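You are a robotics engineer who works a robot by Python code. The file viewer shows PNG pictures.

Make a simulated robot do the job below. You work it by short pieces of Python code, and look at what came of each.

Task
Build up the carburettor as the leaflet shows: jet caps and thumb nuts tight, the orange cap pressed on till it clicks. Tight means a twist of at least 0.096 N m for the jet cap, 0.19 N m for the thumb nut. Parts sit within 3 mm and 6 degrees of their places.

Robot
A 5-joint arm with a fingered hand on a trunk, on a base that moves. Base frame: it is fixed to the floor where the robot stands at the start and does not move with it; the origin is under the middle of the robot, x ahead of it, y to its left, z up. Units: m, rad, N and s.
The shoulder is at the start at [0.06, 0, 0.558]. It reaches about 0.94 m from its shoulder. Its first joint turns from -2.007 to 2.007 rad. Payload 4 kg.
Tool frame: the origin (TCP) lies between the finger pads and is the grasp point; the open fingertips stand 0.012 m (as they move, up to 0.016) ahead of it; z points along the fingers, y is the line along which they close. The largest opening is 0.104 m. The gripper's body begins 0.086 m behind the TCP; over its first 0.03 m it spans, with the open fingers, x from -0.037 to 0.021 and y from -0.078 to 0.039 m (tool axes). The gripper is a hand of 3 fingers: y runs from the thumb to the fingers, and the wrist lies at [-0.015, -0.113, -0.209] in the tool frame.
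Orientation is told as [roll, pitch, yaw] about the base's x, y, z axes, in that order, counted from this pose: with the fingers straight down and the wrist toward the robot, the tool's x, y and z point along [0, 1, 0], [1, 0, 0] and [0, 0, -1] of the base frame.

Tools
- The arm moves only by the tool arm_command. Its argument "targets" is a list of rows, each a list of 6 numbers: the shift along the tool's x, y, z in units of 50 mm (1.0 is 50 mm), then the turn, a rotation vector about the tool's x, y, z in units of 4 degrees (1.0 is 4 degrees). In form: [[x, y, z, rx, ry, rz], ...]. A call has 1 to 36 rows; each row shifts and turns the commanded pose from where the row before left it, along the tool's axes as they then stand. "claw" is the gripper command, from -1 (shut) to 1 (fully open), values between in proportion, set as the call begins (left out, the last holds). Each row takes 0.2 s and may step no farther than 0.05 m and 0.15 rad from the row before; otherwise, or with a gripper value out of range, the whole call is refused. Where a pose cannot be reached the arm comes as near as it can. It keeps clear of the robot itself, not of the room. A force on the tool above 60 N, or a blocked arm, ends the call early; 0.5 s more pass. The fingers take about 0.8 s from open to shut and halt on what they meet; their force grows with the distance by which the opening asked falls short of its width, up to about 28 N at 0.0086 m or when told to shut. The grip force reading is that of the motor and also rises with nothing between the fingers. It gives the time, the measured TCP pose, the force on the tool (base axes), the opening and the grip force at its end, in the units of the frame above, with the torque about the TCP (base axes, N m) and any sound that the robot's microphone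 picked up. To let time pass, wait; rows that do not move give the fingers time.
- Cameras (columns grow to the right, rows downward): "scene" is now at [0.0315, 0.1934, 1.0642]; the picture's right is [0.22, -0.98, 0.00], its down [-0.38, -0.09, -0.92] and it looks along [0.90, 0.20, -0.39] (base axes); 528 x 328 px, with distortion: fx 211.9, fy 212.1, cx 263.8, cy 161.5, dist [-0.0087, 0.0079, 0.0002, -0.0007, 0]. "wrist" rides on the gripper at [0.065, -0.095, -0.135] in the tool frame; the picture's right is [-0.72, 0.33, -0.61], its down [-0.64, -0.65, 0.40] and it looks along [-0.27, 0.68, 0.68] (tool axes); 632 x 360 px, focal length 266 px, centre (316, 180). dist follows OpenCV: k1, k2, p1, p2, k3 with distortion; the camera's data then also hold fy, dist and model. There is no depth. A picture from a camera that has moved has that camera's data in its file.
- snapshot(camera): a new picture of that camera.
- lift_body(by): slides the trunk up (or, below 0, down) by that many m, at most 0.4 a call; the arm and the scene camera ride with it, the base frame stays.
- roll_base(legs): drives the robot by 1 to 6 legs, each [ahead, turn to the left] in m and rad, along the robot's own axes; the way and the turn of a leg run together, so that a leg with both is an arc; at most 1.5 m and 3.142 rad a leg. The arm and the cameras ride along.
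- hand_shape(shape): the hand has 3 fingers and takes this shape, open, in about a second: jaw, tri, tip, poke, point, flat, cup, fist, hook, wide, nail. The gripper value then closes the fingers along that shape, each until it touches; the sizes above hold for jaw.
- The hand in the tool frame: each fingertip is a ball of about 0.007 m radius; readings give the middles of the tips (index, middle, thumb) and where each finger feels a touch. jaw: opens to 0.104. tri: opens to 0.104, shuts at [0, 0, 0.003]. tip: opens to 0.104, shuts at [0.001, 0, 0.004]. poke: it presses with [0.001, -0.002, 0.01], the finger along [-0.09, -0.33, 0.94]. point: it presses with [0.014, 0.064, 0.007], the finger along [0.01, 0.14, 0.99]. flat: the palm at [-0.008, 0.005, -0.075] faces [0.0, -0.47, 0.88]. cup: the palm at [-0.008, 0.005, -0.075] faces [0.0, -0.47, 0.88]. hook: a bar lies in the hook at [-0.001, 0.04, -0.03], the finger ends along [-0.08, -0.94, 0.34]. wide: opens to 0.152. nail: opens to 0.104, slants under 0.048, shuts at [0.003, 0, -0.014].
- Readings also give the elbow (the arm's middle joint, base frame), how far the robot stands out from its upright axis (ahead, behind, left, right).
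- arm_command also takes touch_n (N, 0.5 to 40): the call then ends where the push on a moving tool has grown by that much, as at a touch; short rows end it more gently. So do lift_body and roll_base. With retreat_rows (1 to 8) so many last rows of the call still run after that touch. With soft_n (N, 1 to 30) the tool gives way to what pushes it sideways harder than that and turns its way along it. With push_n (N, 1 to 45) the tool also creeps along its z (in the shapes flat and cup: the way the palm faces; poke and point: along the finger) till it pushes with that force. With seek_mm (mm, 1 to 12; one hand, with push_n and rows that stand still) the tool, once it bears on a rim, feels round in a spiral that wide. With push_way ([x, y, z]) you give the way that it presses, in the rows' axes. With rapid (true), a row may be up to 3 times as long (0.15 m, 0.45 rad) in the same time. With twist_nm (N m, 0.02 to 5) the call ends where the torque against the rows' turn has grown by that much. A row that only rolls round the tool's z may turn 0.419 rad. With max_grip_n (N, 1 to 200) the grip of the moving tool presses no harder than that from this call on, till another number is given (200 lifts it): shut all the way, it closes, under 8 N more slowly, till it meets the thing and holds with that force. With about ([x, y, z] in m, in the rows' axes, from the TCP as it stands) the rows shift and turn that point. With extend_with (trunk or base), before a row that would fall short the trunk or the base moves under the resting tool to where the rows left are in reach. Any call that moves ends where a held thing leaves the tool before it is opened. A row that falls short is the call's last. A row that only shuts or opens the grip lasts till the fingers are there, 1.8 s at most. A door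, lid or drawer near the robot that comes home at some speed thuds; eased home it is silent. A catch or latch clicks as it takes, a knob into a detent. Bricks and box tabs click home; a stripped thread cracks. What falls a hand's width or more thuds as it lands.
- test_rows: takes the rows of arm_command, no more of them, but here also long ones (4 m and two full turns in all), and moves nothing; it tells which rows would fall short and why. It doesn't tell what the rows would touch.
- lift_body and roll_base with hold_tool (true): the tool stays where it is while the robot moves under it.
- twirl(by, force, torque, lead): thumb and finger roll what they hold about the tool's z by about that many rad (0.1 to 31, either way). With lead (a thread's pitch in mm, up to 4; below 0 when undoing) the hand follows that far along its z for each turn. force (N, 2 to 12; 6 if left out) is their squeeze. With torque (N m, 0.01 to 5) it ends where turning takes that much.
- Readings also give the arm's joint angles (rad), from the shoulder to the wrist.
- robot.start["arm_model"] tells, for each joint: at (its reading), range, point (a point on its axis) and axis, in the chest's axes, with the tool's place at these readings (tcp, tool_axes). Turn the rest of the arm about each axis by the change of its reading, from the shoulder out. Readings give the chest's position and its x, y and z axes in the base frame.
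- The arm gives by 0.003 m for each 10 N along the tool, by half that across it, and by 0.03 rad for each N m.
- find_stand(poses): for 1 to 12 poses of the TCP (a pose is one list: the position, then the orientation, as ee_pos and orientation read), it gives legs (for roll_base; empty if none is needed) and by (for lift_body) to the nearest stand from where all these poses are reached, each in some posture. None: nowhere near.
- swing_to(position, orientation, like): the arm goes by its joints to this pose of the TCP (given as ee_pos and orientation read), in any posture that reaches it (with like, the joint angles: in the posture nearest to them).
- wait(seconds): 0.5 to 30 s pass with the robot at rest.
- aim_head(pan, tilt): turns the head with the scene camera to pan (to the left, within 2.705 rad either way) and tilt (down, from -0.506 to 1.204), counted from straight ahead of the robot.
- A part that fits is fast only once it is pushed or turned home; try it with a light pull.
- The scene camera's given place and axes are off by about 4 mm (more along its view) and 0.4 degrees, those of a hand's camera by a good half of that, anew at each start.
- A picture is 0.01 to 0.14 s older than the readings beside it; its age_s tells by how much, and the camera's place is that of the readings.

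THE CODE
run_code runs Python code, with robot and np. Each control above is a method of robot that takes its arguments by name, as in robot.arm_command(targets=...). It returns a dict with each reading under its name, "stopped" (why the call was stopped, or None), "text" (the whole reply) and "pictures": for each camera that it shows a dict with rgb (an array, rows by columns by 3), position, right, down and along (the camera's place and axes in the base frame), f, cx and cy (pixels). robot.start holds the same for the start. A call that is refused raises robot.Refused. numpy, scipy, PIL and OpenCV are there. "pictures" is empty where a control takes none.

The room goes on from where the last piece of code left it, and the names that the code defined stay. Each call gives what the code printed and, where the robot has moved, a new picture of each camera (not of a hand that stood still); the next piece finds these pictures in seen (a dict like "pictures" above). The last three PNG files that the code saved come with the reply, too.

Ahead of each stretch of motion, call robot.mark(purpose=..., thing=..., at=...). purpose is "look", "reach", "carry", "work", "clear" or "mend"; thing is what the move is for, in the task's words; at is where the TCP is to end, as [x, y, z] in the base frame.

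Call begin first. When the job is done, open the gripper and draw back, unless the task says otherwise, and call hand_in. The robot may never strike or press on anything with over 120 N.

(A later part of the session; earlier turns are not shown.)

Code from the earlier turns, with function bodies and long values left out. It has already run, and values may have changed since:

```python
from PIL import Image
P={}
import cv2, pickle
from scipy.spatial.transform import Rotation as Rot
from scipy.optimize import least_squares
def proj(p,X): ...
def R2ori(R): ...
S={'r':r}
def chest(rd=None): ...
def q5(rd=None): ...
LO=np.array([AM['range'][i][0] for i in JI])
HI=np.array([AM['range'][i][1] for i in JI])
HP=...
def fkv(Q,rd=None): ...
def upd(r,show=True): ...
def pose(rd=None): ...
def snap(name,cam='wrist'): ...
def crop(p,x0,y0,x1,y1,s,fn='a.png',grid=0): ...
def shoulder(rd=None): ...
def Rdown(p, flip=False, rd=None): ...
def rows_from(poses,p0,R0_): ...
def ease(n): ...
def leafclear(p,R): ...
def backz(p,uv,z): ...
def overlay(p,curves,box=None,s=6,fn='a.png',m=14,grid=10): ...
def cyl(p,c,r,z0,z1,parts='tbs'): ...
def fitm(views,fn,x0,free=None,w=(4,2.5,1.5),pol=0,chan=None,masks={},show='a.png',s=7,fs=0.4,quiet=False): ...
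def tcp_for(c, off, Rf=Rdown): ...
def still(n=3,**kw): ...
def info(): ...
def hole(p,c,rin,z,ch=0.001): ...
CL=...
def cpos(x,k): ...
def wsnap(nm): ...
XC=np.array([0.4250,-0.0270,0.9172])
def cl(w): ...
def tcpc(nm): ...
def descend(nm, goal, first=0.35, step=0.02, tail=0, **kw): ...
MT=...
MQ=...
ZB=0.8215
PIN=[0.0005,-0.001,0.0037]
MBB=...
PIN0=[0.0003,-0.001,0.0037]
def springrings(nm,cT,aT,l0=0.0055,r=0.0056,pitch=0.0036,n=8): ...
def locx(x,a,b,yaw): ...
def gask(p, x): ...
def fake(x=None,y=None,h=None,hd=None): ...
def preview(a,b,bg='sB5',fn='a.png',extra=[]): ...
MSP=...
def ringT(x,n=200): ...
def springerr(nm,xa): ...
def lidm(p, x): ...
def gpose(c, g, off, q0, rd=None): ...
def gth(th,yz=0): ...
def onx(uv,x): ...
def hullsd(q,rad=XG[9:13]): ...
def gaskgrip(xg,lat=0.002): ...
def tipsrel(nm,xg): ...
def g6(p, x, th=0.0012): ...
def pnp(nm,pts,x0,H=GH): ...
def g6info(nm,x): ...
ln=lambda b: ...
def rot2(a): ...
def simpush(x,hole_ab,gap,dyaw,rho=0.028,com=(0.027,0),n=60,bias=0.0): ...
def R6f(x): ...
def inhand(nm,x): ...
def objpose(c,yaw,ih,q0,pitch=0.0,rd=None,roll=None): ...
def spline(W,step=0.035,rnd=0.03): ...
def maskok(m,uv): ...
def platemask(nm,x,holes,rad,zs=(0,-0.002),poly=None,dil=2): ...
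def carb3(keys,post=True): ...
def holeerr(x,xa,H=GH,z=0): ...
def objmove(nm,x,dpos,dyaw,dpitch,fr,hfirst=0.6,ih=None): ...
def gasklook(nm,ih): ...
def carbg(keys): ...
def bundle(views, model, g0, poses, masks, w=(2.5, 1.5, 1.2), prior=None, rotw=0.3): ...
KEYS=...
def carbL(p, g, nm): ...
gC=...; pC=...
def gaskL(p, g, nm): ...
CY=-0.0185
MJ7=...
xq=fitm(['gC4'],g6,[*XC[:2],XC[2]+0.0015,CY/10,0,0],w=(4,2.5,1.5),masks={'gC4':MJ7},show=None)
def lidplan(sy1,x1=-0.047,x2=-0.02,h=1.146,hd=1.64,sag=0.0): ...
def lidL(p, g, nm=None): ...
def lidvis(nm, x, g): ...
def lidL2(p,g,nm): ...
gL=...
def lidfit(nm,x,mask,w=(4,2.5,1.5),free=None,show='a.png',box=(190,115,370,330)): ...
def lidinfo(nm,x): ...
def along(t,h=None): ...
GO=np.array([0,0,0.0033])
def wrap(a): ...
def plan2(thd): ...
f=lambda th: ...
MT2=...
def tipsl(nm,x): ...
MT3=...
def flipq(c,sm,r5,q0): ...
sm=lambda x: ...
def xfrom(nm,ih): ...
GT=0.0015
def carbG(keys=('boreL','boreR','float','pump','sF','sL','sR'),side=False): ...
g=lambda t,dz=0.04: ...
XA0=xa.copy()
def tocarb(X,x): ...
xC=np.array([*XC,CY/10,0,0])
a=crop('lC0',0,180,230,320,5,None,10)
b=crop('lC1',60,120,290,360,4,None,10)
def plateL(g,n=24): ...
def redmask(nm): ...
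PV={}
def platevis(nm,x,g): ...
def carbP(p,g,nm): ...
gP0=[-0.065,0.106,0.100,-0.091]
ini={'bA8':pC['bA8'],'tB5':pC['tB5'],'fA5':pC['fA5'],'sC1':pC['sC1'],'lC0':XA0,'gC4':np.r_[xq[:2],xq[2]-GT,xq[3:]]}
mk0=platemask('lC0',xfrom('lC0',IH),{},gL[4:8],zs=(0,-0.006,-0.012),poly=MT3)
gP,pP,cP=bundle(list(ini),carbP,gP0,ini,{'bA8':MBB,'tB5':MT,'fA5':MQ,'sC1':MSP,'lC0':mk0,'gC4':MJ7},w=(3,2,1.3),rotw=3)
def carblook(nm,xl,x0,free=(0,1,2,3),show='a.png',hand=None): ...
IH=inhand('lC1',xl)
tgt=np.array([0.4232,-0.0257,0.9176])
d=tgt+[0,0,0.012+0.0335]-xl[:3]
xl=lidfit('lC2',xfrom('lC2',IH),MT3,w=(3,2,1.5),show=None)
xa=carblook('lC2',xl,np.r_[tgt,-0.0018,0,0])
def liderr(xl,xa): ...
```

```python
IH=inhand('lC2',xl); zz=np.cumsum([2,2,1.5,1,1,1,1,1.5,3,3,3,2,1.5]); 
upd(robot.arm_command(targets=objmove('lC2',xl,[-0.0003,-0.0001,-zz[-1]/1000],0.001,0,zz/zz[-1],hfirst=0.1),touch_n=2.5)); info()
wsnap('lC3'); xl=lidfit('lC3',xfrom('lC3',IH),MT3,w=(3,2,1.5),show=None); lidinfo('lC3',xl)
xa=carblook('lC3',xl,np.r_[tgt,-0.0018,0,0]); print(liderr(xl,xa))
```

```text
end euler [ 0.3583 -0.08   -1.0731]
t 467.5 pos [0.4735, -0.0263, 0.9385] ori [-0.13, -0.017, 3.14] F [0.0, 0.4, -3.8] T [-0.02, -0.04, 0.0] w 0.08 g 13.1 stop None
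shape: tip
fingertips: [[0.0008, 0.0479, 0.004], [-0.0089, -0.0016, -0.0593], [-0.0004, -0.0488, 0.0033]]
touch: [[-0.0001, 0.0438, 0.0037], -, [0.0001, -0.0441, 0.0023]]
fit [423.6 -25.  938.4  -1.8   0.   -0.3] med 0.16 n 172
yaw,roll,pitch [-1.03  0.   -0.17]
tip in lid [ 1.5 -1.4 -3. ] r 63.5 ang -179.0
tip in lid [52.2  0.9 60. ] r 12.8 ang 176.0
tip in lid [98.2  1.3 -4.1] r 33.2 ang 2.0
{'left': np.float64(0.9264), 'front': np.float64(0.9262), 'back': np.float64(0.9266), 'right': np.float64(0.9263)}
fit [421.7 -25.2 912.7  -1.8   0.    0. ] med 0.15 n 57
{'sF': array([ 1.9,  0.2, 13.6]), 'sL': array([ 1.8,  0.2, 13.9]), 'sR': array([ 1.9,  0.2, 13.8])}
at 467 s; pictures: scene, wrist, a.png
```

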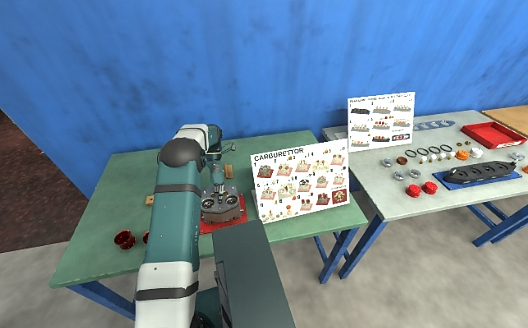

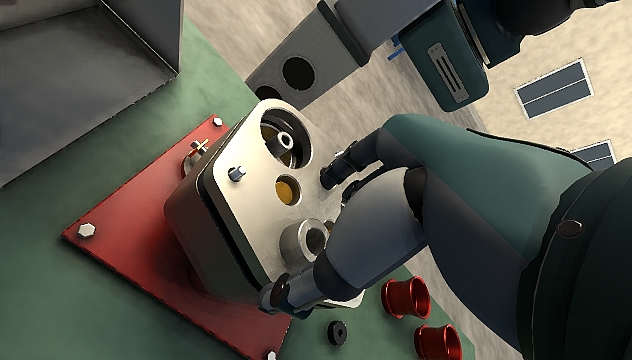

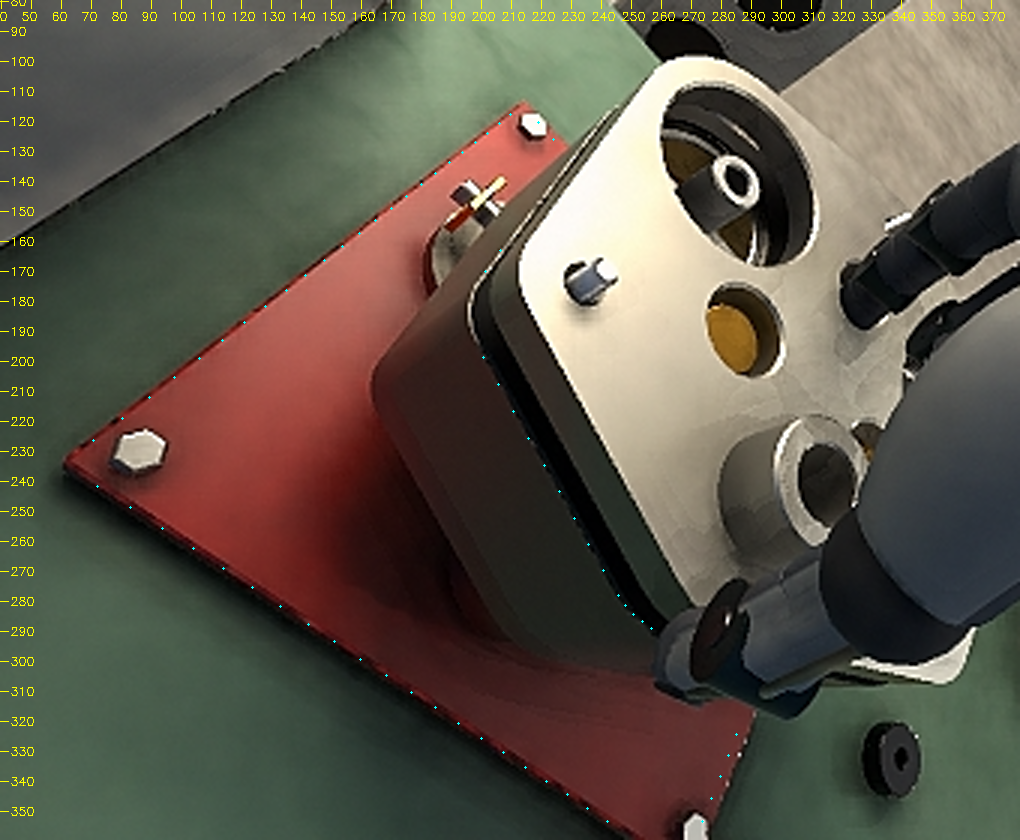

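```python
IH=inhand('lC3',xl)
upd(robot.arm_command(targets=objmove('lC3',xl,[0,0,-0.003],0,0,[0.3,0.6,0.8,1.0]),touch_n=2.0)); info()
robot.mark(purpose='clear',thing='lid',at=(pose()[0]+[0,0,0.08]).tolist())
still(3,max_grip_n=3.5); info()
still(2,claw=cl(0.092)); info()
wsnap('lC4'); xl=lidfit('lC4',np.r_[xl[:2],0.931,xl[3:]],MT2,w=(6,3,2,1.5),box=(190,80,370,340)); lidinfo('lC4',xl)
```

```text
end euler [ 0.0044 -0.172  -0.9527]
t 468.6 pos [0.4735, -0.0259, 0.9381] ori [-0.13, -0.019, 3.14] F [0.2, -0.5, -2.1] T [-0.02, 0.02, 0.01] w 0.08 g 12.5 stop stopped in row 3: the force on the tool changed by as much as was asked; the commanded pose now lies on the row's line, as far along as the tool got
shape: tip
fingertips: [[0.0008, 0.0479, 0.004], [-0.0089, -0.0016, -0.0593], [-0.0004, -0.0488, 0.0033]]
touch: [[-0.0002, 0.0451, 0.0056], -, [0.0014, -0.0435, 0.0009]]
stopped in row 3: the force on the tool changed by as much as was asked; the commanded pose now lies on the row's line, as far along as the tool got
t 469.6 pos [0.4734, -0.0269, 0.9416] ori [-0.13, -0.015, 3.14] F [-0.3, -1.1, 6.4] T [-0.02, -0.27, -0.01] w 0.0781 g 0.1 stop None
mean force: [0.15, -0.05, -1.09]
shape: tip
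fingertips: [[0.0, 0.0424, 0.0049], [-0.0085, -0.0019, -0.058], [-0.0001, -0.0433, 0.0037]]
t 470.5 pos [0.4726, -0.0263, 0.9385] ori [-0.13, -0.019, 3.14] F [0.0, 0.5, -0.1] T [0.0, -0.02, 0.01] w 0.0883 g 0.2 stop None
mean force: [-0.07, -0.19, 1.72]
shape: tip
fingertips: [[0.0002, 0.0532, 0.0038], [-0.0089, -0.0042, -0.0469], [0.0, -0.0532, 0.0038]]
fit [423.8 -25.9 931.1  -1.7  -0.   -0.1] med 0.19 n 196
yaw,roll,pitch [-0.98 -0.02 -0.04]
tip in lid [-4.9  0.   4.6] r 69.9 ang 180.0
tip in lid [53.5  3.4 55. ] r 12.0 ang 164.0
tip in lid [101.5   1.9   2.6] r 36.5 ang 3.0
{'left': np.float64(0.9191), 'front': np.float64(0.9191), 'back': np.float64(0.9192), 'right': np.float64(0.9192)}
at 471 s; pictures: scene, wrist, a.png
```

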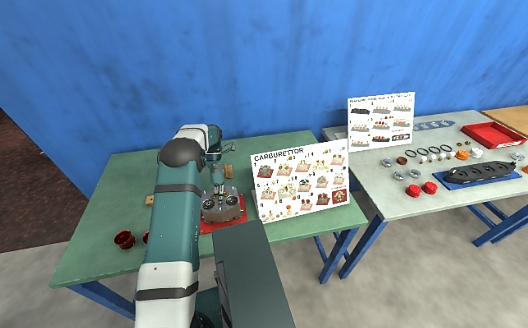

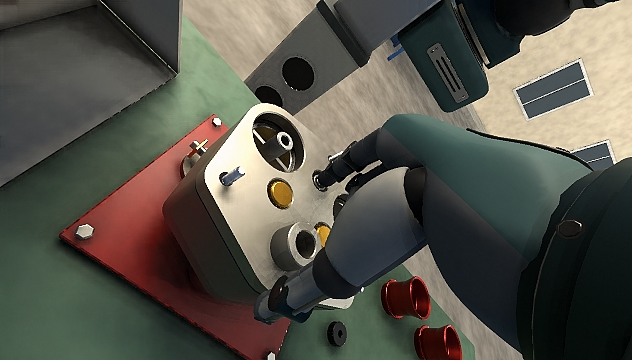

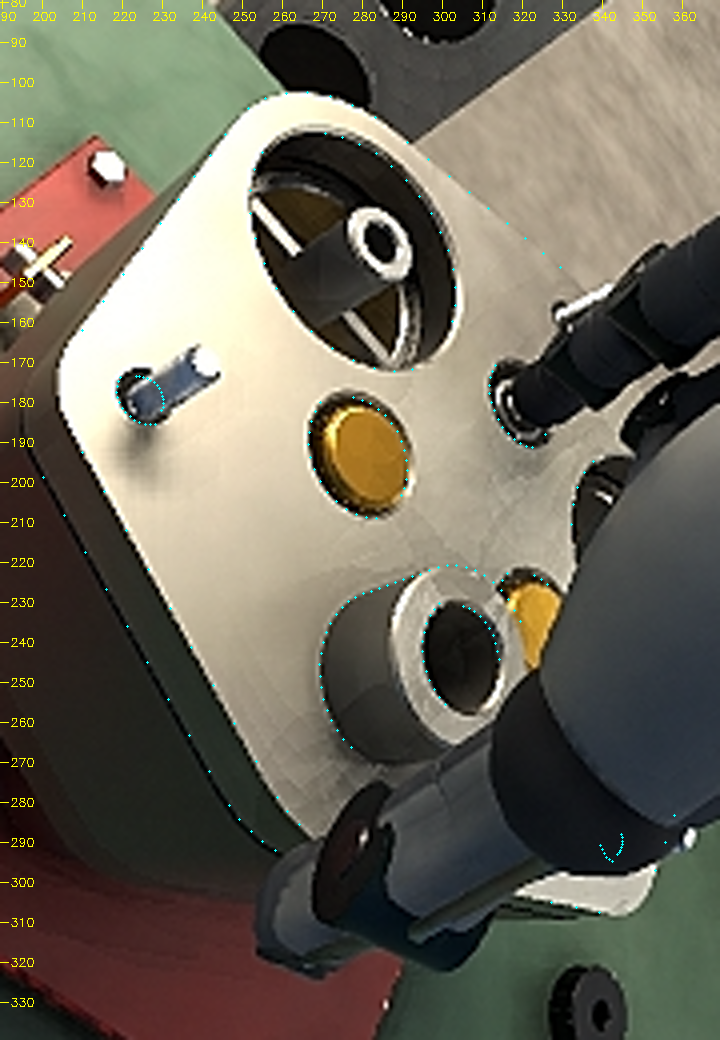

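```python
XLID=xl.copy()
def nutm(p,x):
    # x: centre x,y, top z, r, hole r
    return cyl(p,x[:2],x[3],ZB,x[2],'tbs')+hole(p,x[:2],x[4],x[2])
xn2=fitm(['sB0','sB1','gA0'],nutm,[0.744,0.143,ZB+0.01,0.012,0.003],w=(5,3,2,1.5),s=7)
crop('sB1',80,140,190,235,10,'b.png',10); crop('gC4',0,120,70,175,12,'c.png',10);
```

```text
fit [743.7 143.  832.6  12.5   3.3] med 0.54 n 252
at 471 s; pictures: b.png, c.png
```

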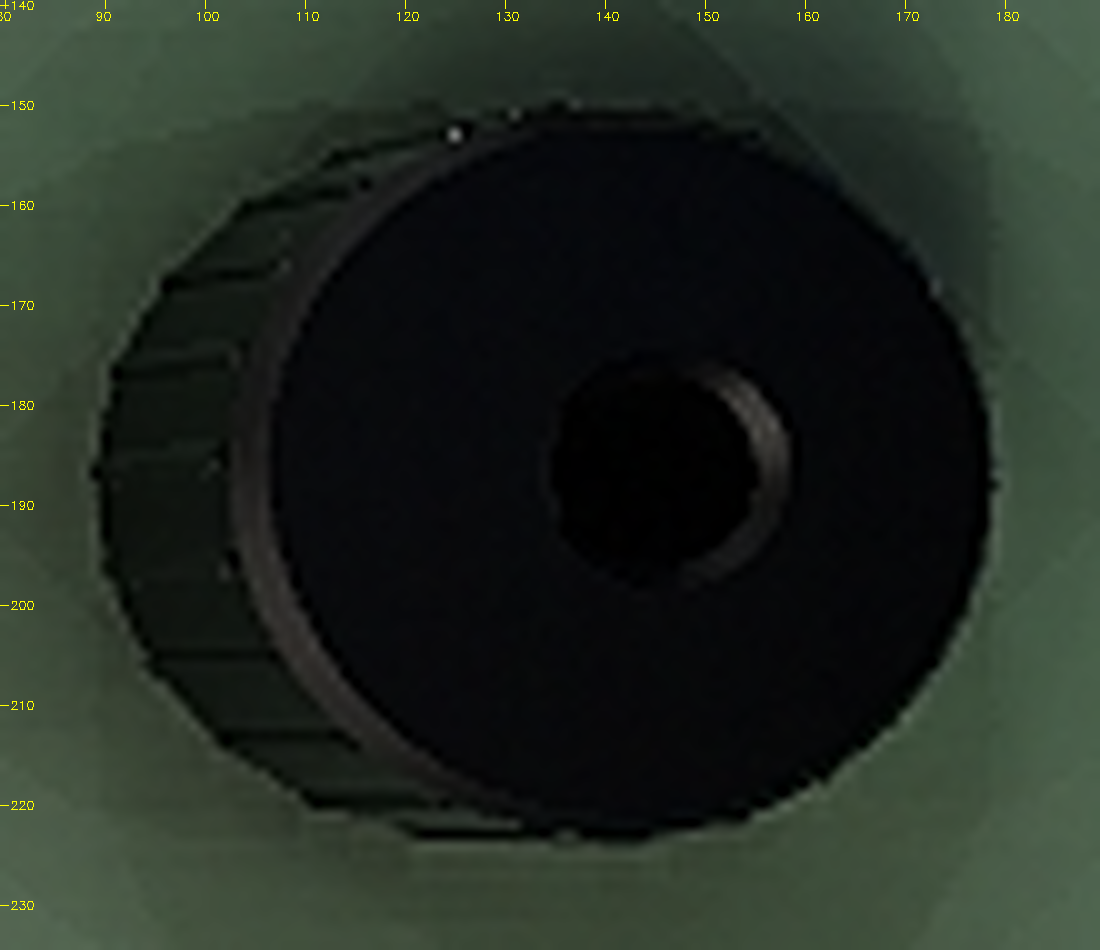

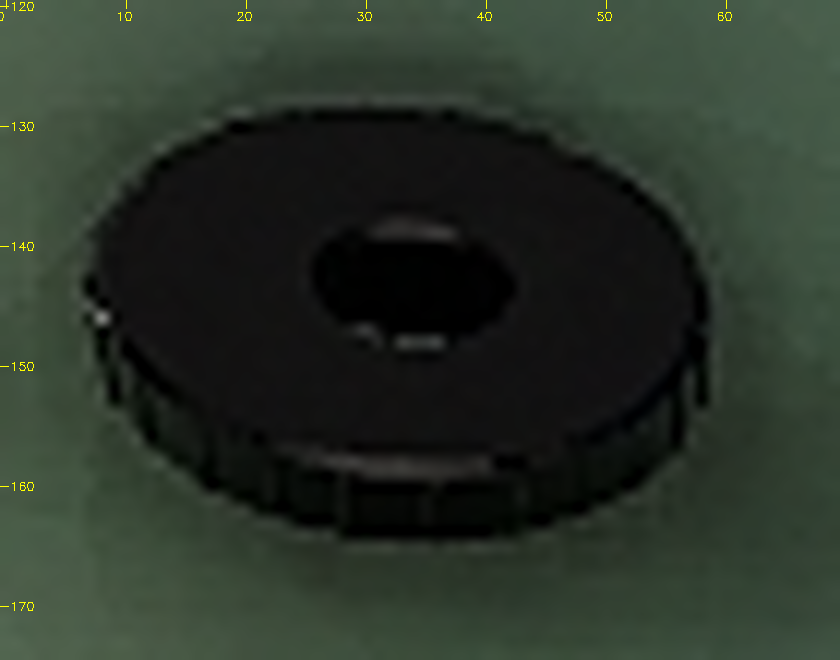

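```python
import inspect
a=snap('now_s','scene'); b=snap('now_w')
Image.fromarray(cv2.resize(a['rgb'],None,fx=2.5,fy=2.5,interpolation=cv2.INTER_CUBIC)).save('a.png')
Image.fromarray(cv2.resize(b['rgb'],None,fx=2,fy=2,interpolation=cv2.INTER_CUBIC)).save('b.png')
Image.fromarray(cv2.resize(P['L2']['rgb'],None,fx=2.5,fy=2.5,interpolation=cv2.INTER_CUBIC)).save('c.png')
print(HP.shape, HP.min(0),HP.max(0))
```

```text
(nm)
(p, x0, y0, x1, y1, s, fn='a.png', grid=0)
(p, O, U, V, res)
(9, 3) [-0.05  -0.113 -0.209] [0.085 0.074 0.011]
at 471 s; pictures: a.png, b.png, c.png
```

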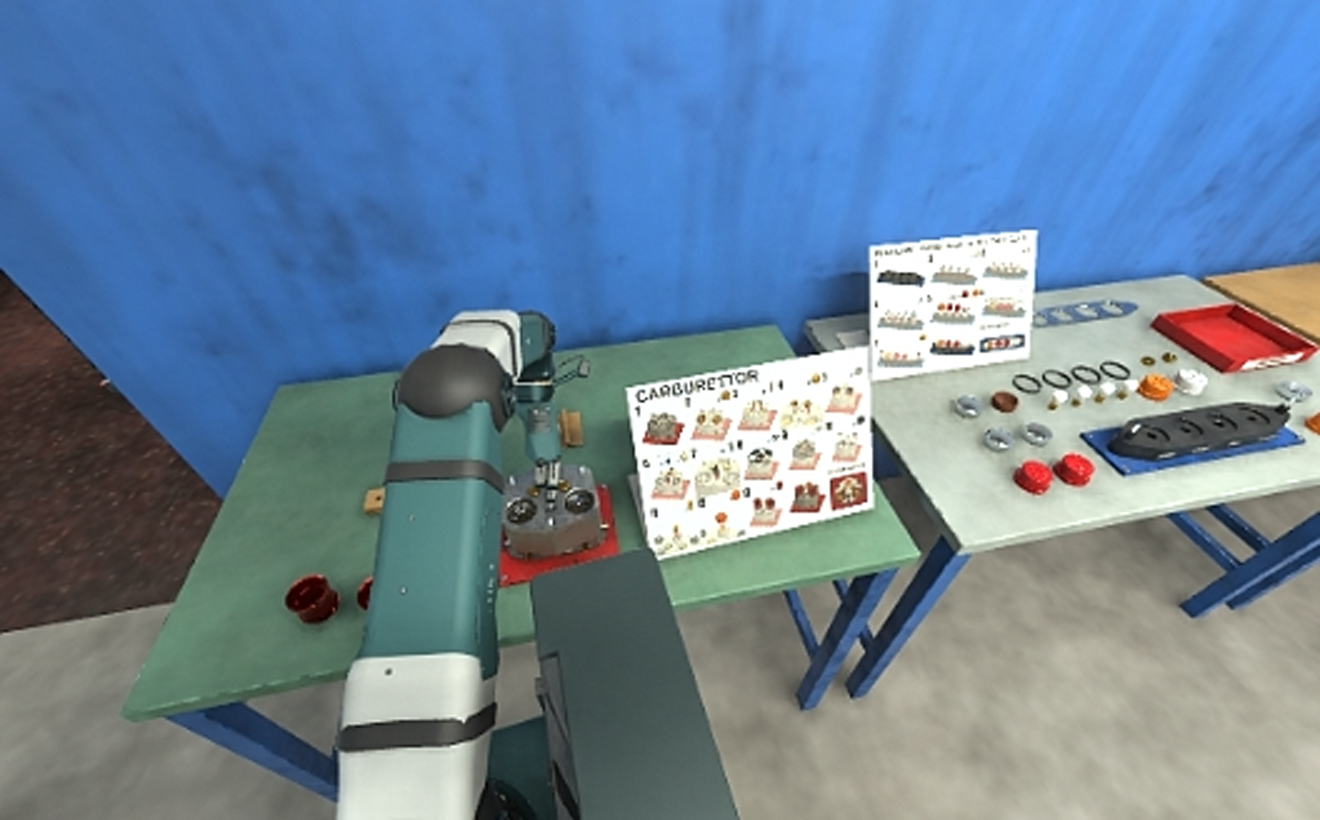

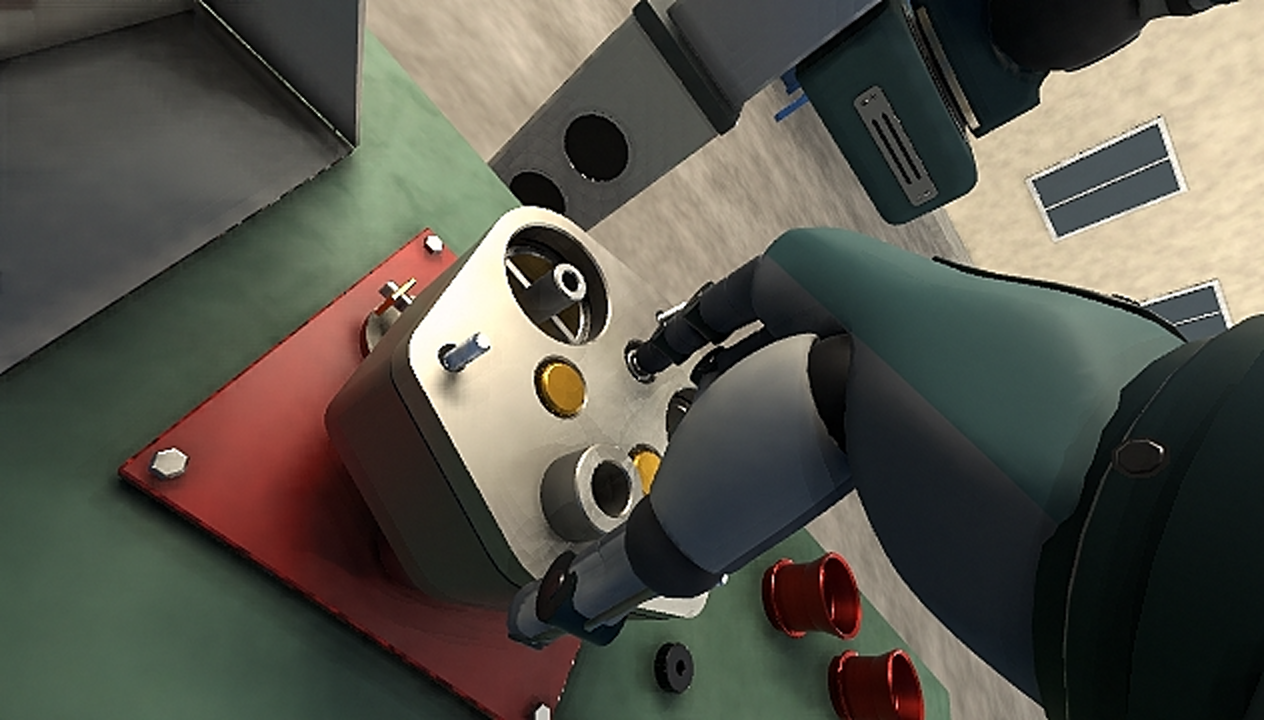

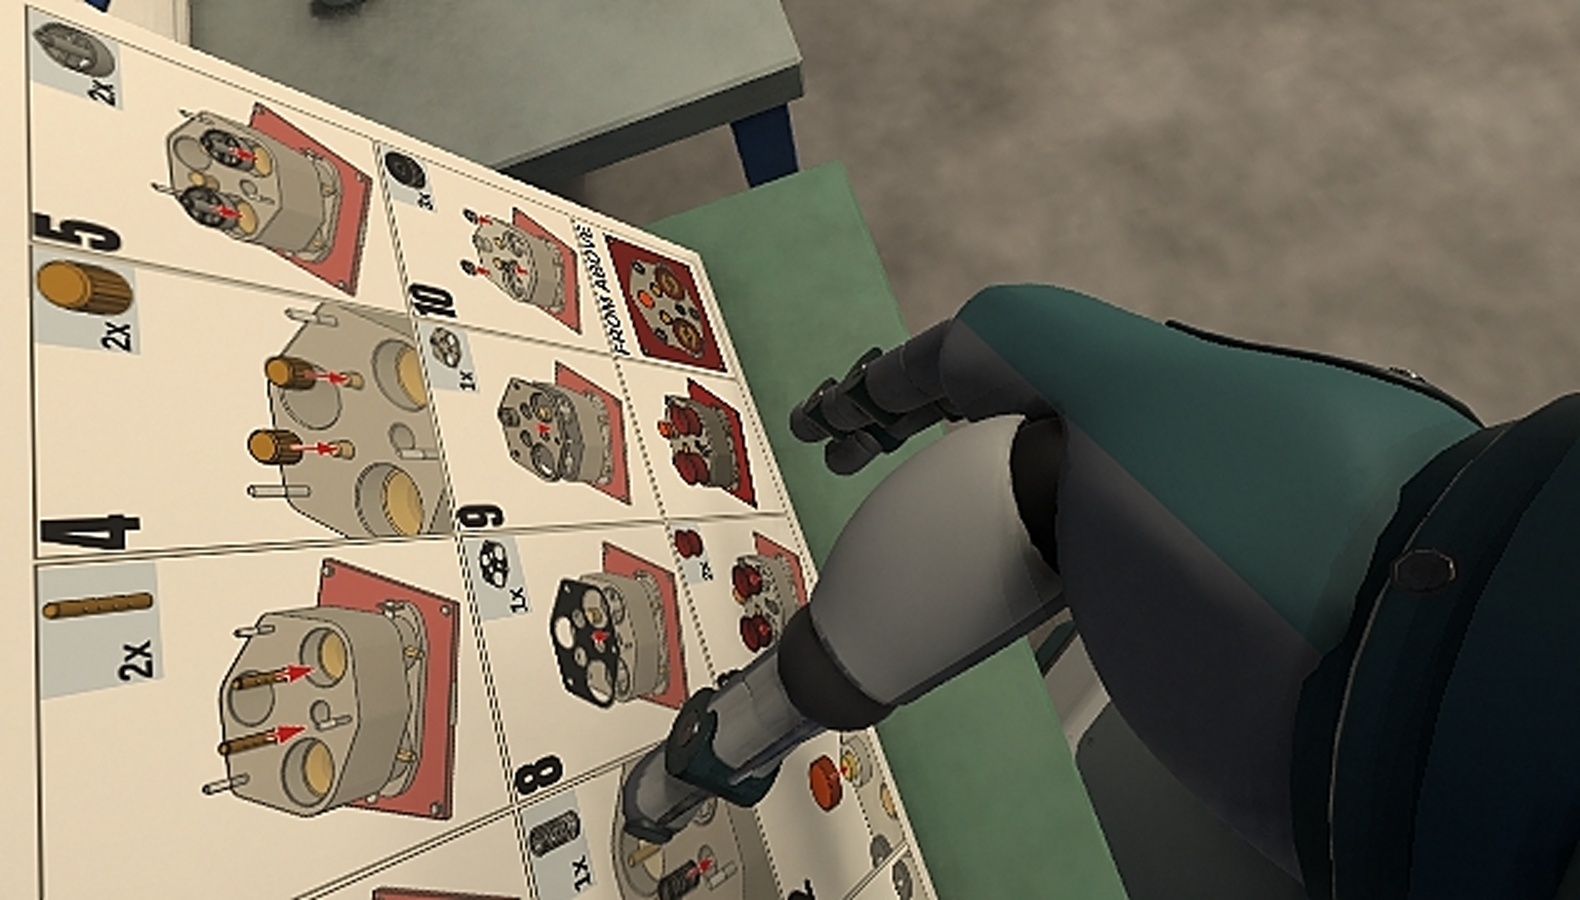

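```python
XLID=np.array([0.4238,-0.0259,0.9311]); YL=-0.017
ST={k:cpos(XC,k) for k in CL if k[0]=='s'}; print(ST, CL.keys())
BOSS=locx(XLID,0.065,0,YL); print(BOSS)
def twq(c,psi,off,rd,q0):
    y=np.array([np.cos(psi),np.sin(psi),0]); off=np.array(off)
    def f(q):
        a,b=fkv(q,rd); return np.r_[a[0]+b[0]@off-c,0.1*(b[0][:,1]-y)]
    o=least_squares(f,np.clip(q0,LO+1e-6,HI-1e-6),bounds=(LO,HI),xtol=1e-12,ftol=1e-12,gtol=1e-14); a,b=fkv(o.x,rd)
    return a[0],b[0],o.x,np.abs(f(o.x)).max()
def q0for(c,rd):
    s=shoulder(rd); Rc=chest(rd)[1]; d=Rc.T@(np.array(c)-s); return np.array([-np.arctan2(d[1],d[0]),0.6,1.6,0.3,0])
def feas(c,rd,psis=(0.22,0,-0.2,-0.42)):
    ps0=R2ori(Rdown(c,rd=rd))[2]; out=[]
    for d in psis:
        a,b,q,e=twq(np.array(c),ps0+d,PIN,rd,q0for(c,rd)); out.append((d,q.round(2).tolist(),round(e*1000,2),round(leafclear(a,b),3)))
    return out
for nm,rd in [('here',S['r'])]:
    for k,c in ST.items():
        print(nm,k,np.hypot(*(c-shoulder(rd)[:2])).round(3))
        for o in feas([c[0],c[1],0.94],rd): print('   ',o)
    for k,c in {'n1':(0.470,0.143),'n2':(0.7437,0.143)}.items(): print(k,feas([c[0],c[1],0.83],rd,(0,)),feas([c[0],c[1],0.99],rd,(0,)))
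```

```text
{'sF': array([ 0.3912, -0.0264]), 'sL': array([0.4843, 0.0299]), 'sR': array([ 0.4821, -0.0861])} dict_keys(['boreL', 'boreR', 'jetL', 'jetR', 'pump', 'float', 'sF', 'sL', 'sR'])
[ 0.4888 -0.027 ]
here sF 0.422
    (0.22, [1.86, 0.28, 2.44, -0.24, -0.25], np.float64(0.0), np.float64(0.125))
    (0, [1.88, 0.29, 2.44, -0.23, -0.0], np.float64(0.0), np.float64(0.103))
    (-0.2, [1.9, 0.29, 2.46, -0.26, 0.23], np.float64(0.0), np.float64(0.087))
    (-0.42, [1.92, 0.3, 2.51, -0.37, 0.48], np.float64(0.0), np.float64(0.076))
here sL 0.507
    (0.22, [1.71, 0.44, 2.16, -0.12, -0.25], np.float64(0.0), np.float64(0.186))
    (0, [1.73, 0.44, 2.16, -0.1, -0.0], np.float64(0.0), np.float64(0.162))
    (-0.2, [1.74, 0.44, 2.18, -0.14, 0.23], np.float64(0.0), np.float64(0.143))
    (-0.42, [1.76, 0.44, 2.24, -0.24, 0.49], np.float64(0.0), np.float64(0.126))
here sR 0.526
    (0.22, [1.93, 0.48, 2.09, -0.09, -0.25], np.float64(0.0), np.float64(0.065))
    (0, [1.95, 0.48, 2.09, -0.07, -0.0], np.float64(0.0), np.float64(0.042))
    (-0.2, [1.95, 0.48, 2.11, -0.1, 0.22], np.float64(4.53), np.float64(0.03))
    (-0.42, [1.95, 0.47, 2.16, -0.2, 0.47], np.float64(11.85), np.float64(0.024))
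n1 [(0, [1.5, 0.73, 2.14, -0.38, -0.0], np.float64(0.0), np.float64(0.277))] [(0, [1.5, 0.3, 2.18, 0.02, -0.0], np.float64(0.0), np.float64(0.281))]
n2 [(0, [1.55, 1.3, 0.84, 0.36, -0.0], np.float64(0.0), np.float64(0.288))] [(0, [1.55, 1.03, 0.89, 0.58, -0.0], np.float64(0.0), np.float64(0.311))]
at 471 s; pictures: none, as the robot has not moved
```

```python
tp,tR=pose(); c0=tp+tR@GO; q=q5(); sm0=q[1:4].sum(); r0=q[4]
N1=np.array([0.470,0.143]); cE=np.array([N1[0],N1[1],0.892])
aE,bE,qE,e=twq(cE,R2ori(Rdown(cE))[2],GO,S['r'],q0for(cE,S['r'])); print(qE,e); smE=qE[1:4].sum()
W=[c0,c0+[0,0,0.10],[0.47,0.135,1.03],cE]
pts=spline(W,step=0.002,rnd=0.05); s=np.linspace(0,1,len(pts))
n=30; u=ease(n)
# time law: position runs evenly, the turn runs from 10% to 88%
def sstep(x): x=np.clip(x,0,1); return x*x*(3-2*x)*0.3+0.7*x
pp=np.vstack([c0,pts]); L=np.r_[0,np.cumsum(np.linalg.norm(np.diff(pp,axis=0),axis=1))]
ul=np.interp(u,[0,0.13,0.85,1],[0,0.06,L[-1]-0.07,L[-1]])
cs=np.stack([np.interp(ul,L,pp[:,k]) for k in range(3)],1); f=sstep((u-0.06)/0.86)
ps=[]; qq=q.copy()
for c,ff in zip(cs,f):
    qq,e=flipq(c,sm0+(smE-sm0)*ff,r0*(1-ff),qq); a,b=fkv(qq); ps.append((a[0],b[0]))
    H=a[0]+HP@b[0].T
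    print(c.round(3),qq.round(2),round(e,5),'leaf',leafclear(a[0],b[0]).round(3),'minz',H[:,2].min().round(3),'miny',H[:,1].min().round(3))
a0,b0=fkv(q); rows=np.array(rows_from(ps,a0[0],b0[0])); print(np.linalg.norm(rows[:,:3],axis=1).max()*0.05,np.linalg.norm(rows[:,3:],axis=1).max()*np.radians(4))
print(a0[0]-tp,Rot.from_matrix(b0[0]@tR.T).as_rotvec())
print(robot.test_rows(targets=rows.tolist())['text'])
```

```text
[ 1.5006  0.5522  2.1855 -0.2421  0.0001] 1.5654144647214707e-14
[ 0.473 -0.026  0.943] [1.8  0.96 1.17 1.68 2.93] 0.0 leaf 0.076 minz 0.935 miny -0.128
[ 0.473 -0.026  0.957] [1.8  0.94 1.17 1.71 2.93] 0.0 leaf 0.075 minz 0.949 miny -0.128
[ 0.473 -0.026  0.973] [1.8  0.89 1.2  1.7  2.88] 0.0 leaf 0.078 minz 0.964 miny -0.128
[ 0.473 -0.026  0.989] [1.81 0.83 1.24 1.67 2.78] 0.0 leaf 0.084 minz 0.976 miny -0.127
[ 0.473 -0.024  1.002] [1.81 0.78 1.29 1.63 2.68] 0.0 leaf 0.093 minz 0.985 miny -0.123
[ 0.472 -0.02   1.013] [1.81 0.73 1.34 1.59 2.58] 0.0 leaf 0.104 minz 0.991 miny -0.116
[ 0.472 -0.014  1.022] [1.81 0.68 1.39 1.54 2.47] 0.0 leaf 0.119 minz 0.996 miny -0.105
[ 0.472 -0.005  1.028] [1.8  0.63 1.44 1.48 2.35] 0.0 leaf 0.118 minz 0.998 miny -0.089
[0.472 0.006 1.032] [1.79 0.59 1.5  1.41 2.22] 0.0 leaf 0.117 minz 0.997 miny -0.07
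[0.472 0.017 1.033] [1.77 0.55 1.55 1.34 2.1 ] 0.0 leaf 0.118 minz 0.995 miny -0.064
[0.472 0.028 1.033] [1.76 0.52 1.6  1.26 1.97] 0.0 leaf 0.121 minz 0.992 miny -0.057
[0.472 0.04  1.033] [1.74 0.48 1.65 1.19 1.83] 0.0 leaf 0.127 minz 0.989 miny -0.048
[0.471 0.051 1.033] [1.73 0.46 1.7  1.11 1.7 ] 0.0 leaf 0.137 minz 0.987 miny -0.037
[0.471 0.062 1.032] [1.71 0.43 1.74 1.03 1.56] 0.0 leaf 0.15 minz 0.986 miny -0.025
[0.471 0.073 1.032] [1.69 0.41 1.78 0.95 1.43] 0.0 leaf 0.163 minz 0.986 miny -0.018
[0.471 0.084 1.032] [1.67 0.39 1.81 0.88 1.29] 0.0 leaf 0.17 minz 0.986 miny -0.01
[0.471 0.096 1.031] [1.65 0.37 1.85 0.8  1.16] 0.0 leaf 0.177 minz 0.986 miny -0.001
[0.47  0.107 1.028] [1.62 0.35 1.88 0.72 1.02] 0.0 leaf 0.186 minz 0.986 miny 0.011
[0.47  0.117 1.023] [1.6  0.34 1.92 0.64 0.89] 0.0 leaf 0.197 minz 0.984 miny 0.023
[0.47  0.125 1.016] [1.58 0.34 1.96 0.54 0.76] 0.0 leaf 0.209 minz 0.98 miny 0.036
[0.47  0.131 1.006] [1.56 0.34 1.99 0.45 0.64] 0.0 leaf 0.221 minz 0.975 miny 0.049
[0.47  0.135 0.996] [1.55 0.34 2.03 0.35 0.52] 0.0 leaf 0.233 minz 0.969 miny 0.06
[0.47  0.137 0.985] [1.54 0.35 2.07 0.26 0.4 ] 0.0 leaf 0.243 minz 0.962 miny 0.069
[0.47  0.138 0.974] [1.53 0.36 2.1  0.16 0.29] 0.0 leaf 0.252 minz 0.955 miny 0.07
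[0.47  0.139 0.962] [1.52 0.38 2.14 0.06 0.19] 0.0 leaf 0.262 minz 0.948 miny 0.072
[0.47  0.14  0.947] [ 1.51  0.41  2.17 -0.04  0.09] 0.0 leaf 0.271 minz 0.935 miny 0.075
[0.47  0.141 0.93 ] [ 1.51  0.45  2.19 -0.14  0.01] 0.0 leaf 0.281 minz 0.922 miny 0.077
[0.47  0.142 0.914] [ 1.5   0.49  2.19 -0.19  0.  ] 0.0 leaf 0.284 minz 0.906 miny 0.078
[0.47  0.143 0.899] [ 1.5   0.53  2.19 -0.22  0.  ] 0.0 leaf 0.286 minz 0.892 miny 0.079
[0.47  0.143 0.892] [ 1.5   0.55  2.19 -0.24  0.  ] 0.0 leaf 0.288 minz 0.884 miny 0.079
0.016247573294034656 0.16893094158983582
[-0.0002 -0.0002  0.0011] [ 0.0002 -0.0022 -0.0003]
every row is in reach
fingertips at the last pose, as now bent (base frame): [[0.523, 0.15, 0.891], [0.467, 0.133, 0.942], [0.418, 0.136, 0.892]]
at 471 s; pictures: scene, wrist
```

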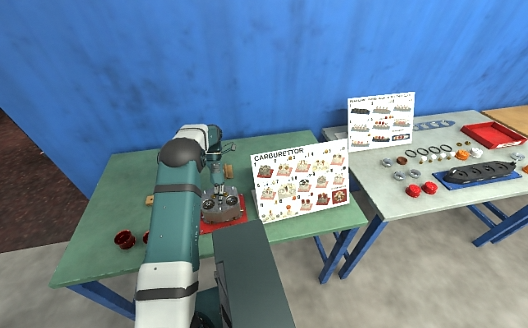

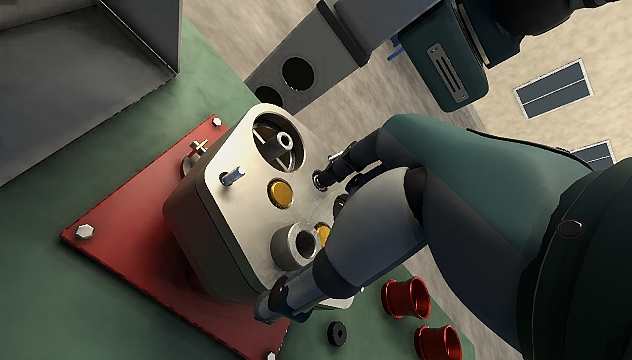

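```python
n=35; u=ease(n)
ul=np.interp(u,[0,0.12,0.87,1],[0,0.06,L[-1]-0.07,L[-1]])
cs=np.stack([np.interp(ul,L,pp[:,k]) for k in range(3)],1); f=sstep((u-0.05)/0.88)
ps=[]; qq=q.copy()
for c,ff in zip(cs,f):
    qq,e=flipq(c,sm0+(smE-sm0)*ff,r0*(1-ff),qq); a,b=fkv(qq); ps.append((a[0],b[0]))
rows=np.array(rows_from(ps,a0[0],b0[0])); mx=np.linalg.norm(rows[:,3:],axis=1).max()*np.radians(4); print(mx); assert mx<0.149
robot.mark(purpose='reach',thing='thumb nut',at=[0.470,0.143,0.834])
upd(robot.arm_command(targets=rows.tolist(),max_grip_n=200)); print(q5())
wsnap('nA0')
x=fitm(['nA0'],nutm,[0.470,0.143,0.8326,0.0125,0.0033],free=[0,1],show='a.png'); print(x)
```

```text
0.14029580190045818
t 477.9 pos [0.4703, 0.1427, 0.8948] ori [0.001, -0.002, 0.125] F [0.2, -0.2, -0.6] T [0.03, -0.01, 0.0] w 0.0883 g 0.1 stop None
[ 1.501  0.55   2.185 -0.239  0.   ]
fit [469.4 140.6 832.6  12.5   3.3] med 0.39 n 98
[0.4694 0.1406 0.8326 0.0125 0.0033]
at 478 s; pictures: scene, wrist, a.png
```

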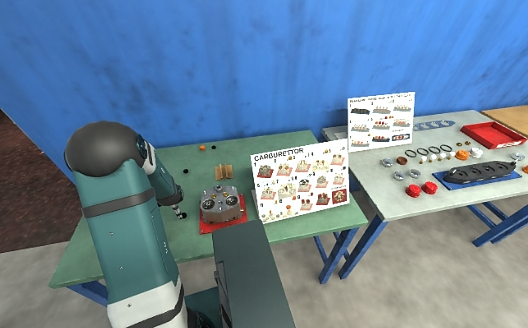

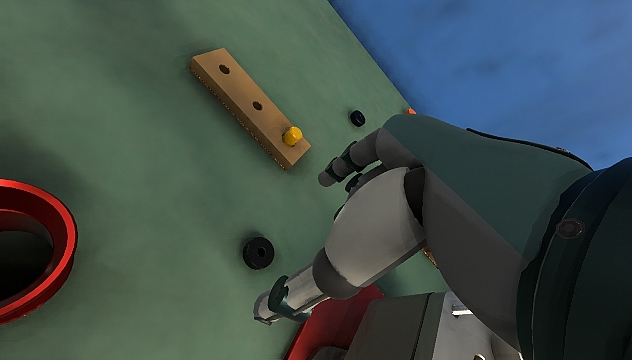

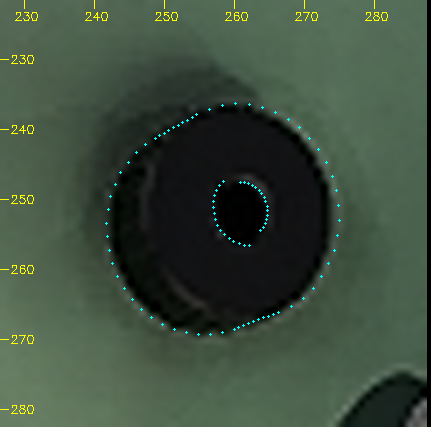

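```python
def bright(nm,g=0.45):
    p=dict(P[nm]); p['rgb']=(255*(P[nm]['rgb']/255.)**g).astype(np.uint8); P[nm+'b']=p; return nm+'b'
def nut2m(p,x,zb=None):
    # x: cx, cy, top z, r, hole r, height; 1 mm chamfers
    h=x[5]; return cyl(p,x[:2],x[3],x[2]-h+0.0009,x[2]-0.0009,'tbs')+hole(p,x[:2],x[4],x[2],0.0007)
b=bright('nA0')
def fnn(p,x): return nut2m(p,np.r_[x[:5],x[2]-ZB])
x=fitm([b],fnn,[0.4694,0.1406,0.8326,0.0123,0.0033],free=[0,1,2,3,4],w=(2.5,1.5,1.2),show=None); print(x)
overlay(b,[X for X,_ in fnn(P[b],x)],s=14,fn='a.png',m=8)
crop(P[b],234,228,284,278,16,'b.png')
print(tcpc('nA0'),pose()[0])
```

```text
fit [469.7 140.5 831.3  12.8   3.2] med 0.16 n 101
[0.4697 0.1405 0.8313 0.0128 0.0032]
[0.4704 0.1429 0.895 ] [0.4703 0.1427 0.8948]
at 478 s; pictures: a.png, b.png
```

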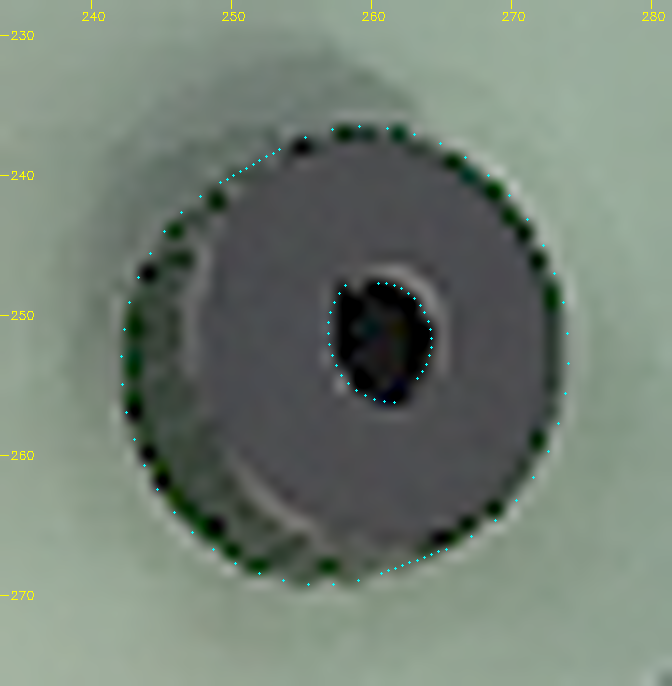

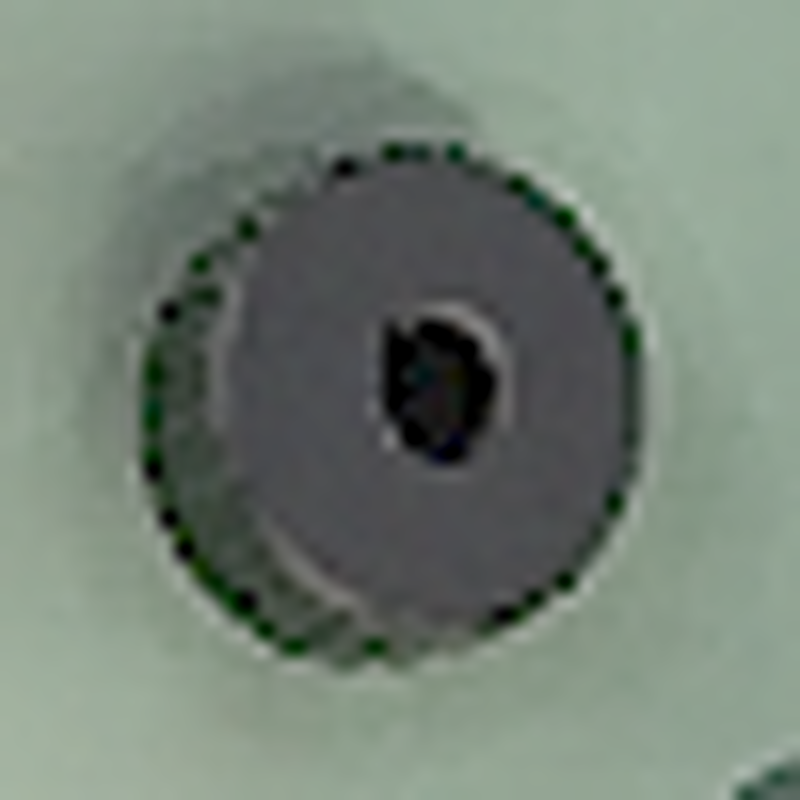

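```python
XN=x.copy()
g=tcp_for([XN[0],XN[1],ZB+0.0077+0.003],PIN0); print(g)
robot.mark(purpose='reach',thing='thumb nut',at=[float(g[0]),float(g[1]),float(g[2]-0.003)])
descend('nA0',g,claw=cl(0.038)); info()
wsnap('nA1'); b=bright('nA1')
Image.fromarray(cv2.resize(P[b]['rgb'],None,fx=2,fy=2,interpolation=cv2.INTER_CUBIC)).save('b.png')
overlay(b,[X for X,_ in fnn(P[b],XN)],s=10,fn='a.png',m=22)
print(tcpc('nA1'))
```

```text
[0.4707 0.1403 0.8359]
t 479.3 pos [0.4711, 0.1413, 0.8352] ori [-0.001, 0.0, 0.122] F [-0.6, -0.1, -0.8] T [-0.02, 0.0, -0.04] w 0.0344 g 0.0 stop None
shape: tip
fingertips: [[0.0009, 0.0196, 0.0033], [-0.0097, -0.0027, -0.0485], [0.0002, -0.0223, 0.0009]]
[0.4714 0.1415 0.8359]
at 479 s; pictures: scene, wrist, b.png, a.png
```

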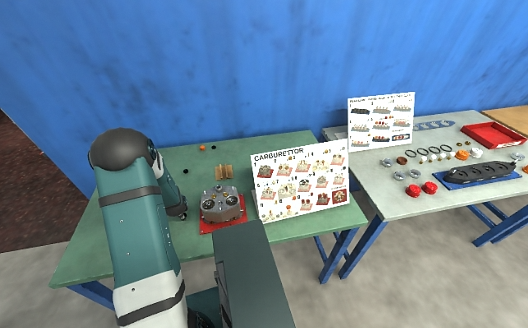

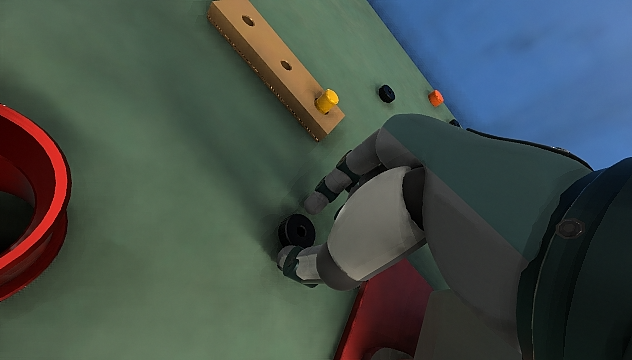

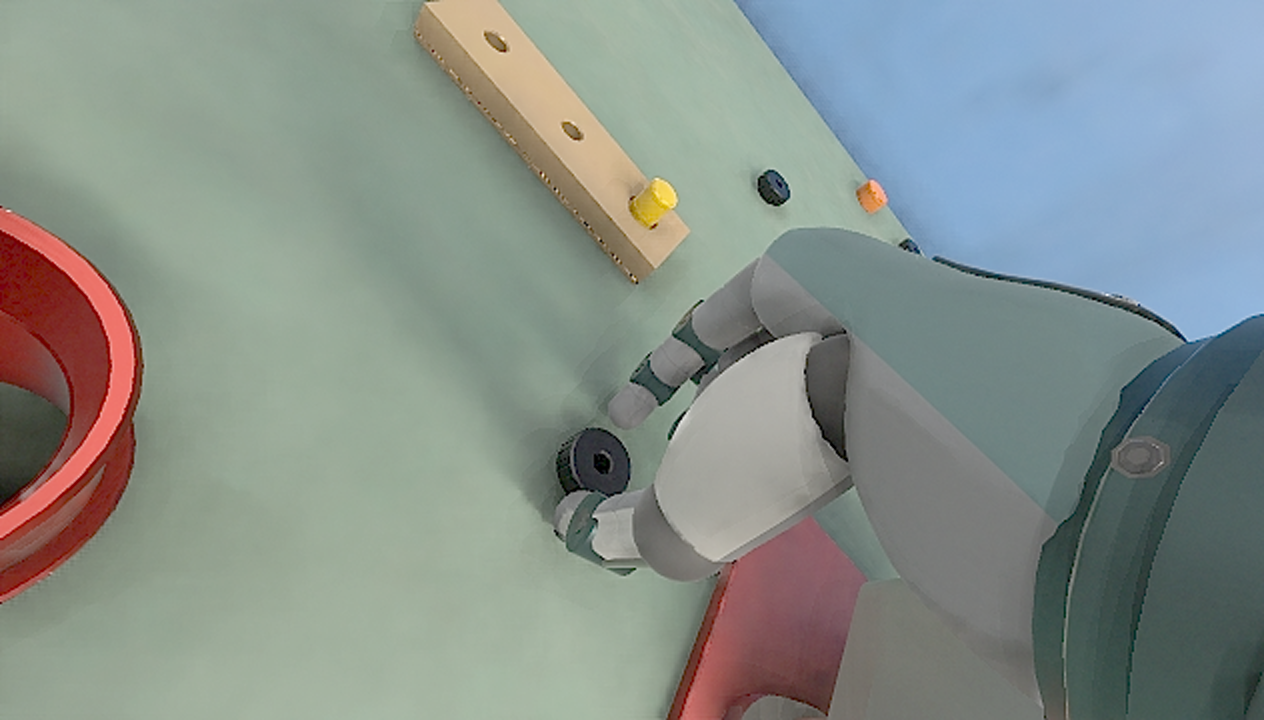

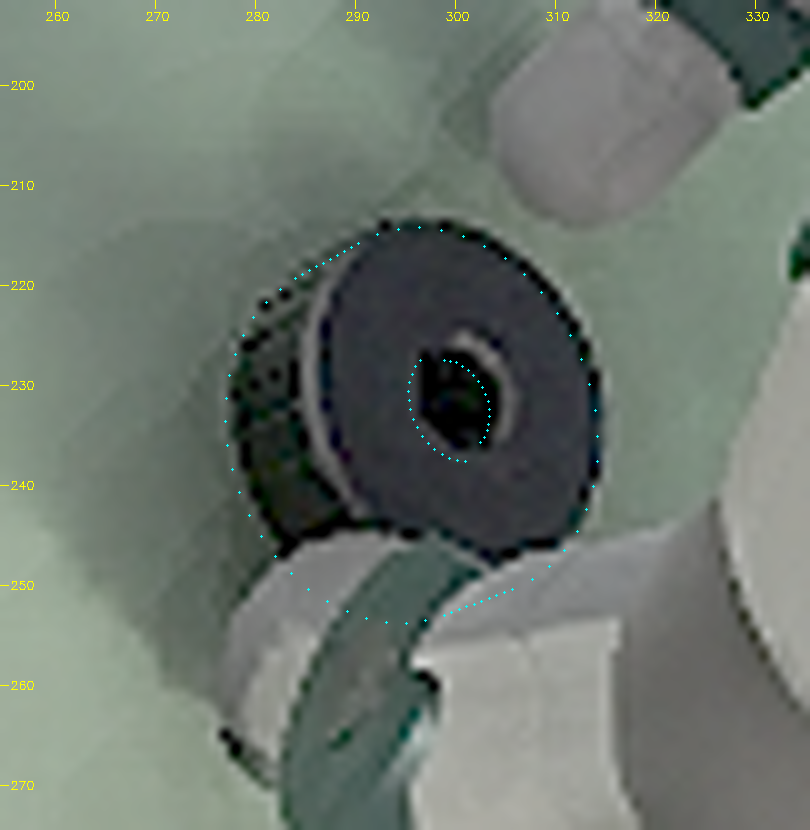

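```python
r=robot.snapshot(camera='wrist'); print(r['text'])
wsnap('nA1'); b=bright('nA1')
MN=[(270,247),(284,245),(292,243),(304,246),(325,240),(340,300),(260,300)]
x=fitm([b],fnn,XN,free=[0,1,2,3],w=(2.5,1.5,1.2),masks={b:MN},show=None); print(x)
x2=fitm([b],fnn,XN,free=[0,1],w=(2.5,1.5,1.2),masks={b:MN},show=None); print(x2)
overlay(b,[X for X,_ in fnn(P[b],x)],s=10,fn='a.png',m=22)
```

```text
taken
fit [470.7 140.5 831.5  12.8   3.2] med 0.19 n 78
[0.4707 0.1405 0.8315 0.0128 0.0032]
fit [470.8 140.5 831.3  12.8   3.2] med 0.21 n 76
[0.4708 0.1405 0.8313 0.0128 0.0032]
at 479 s; pictures: a.png
```

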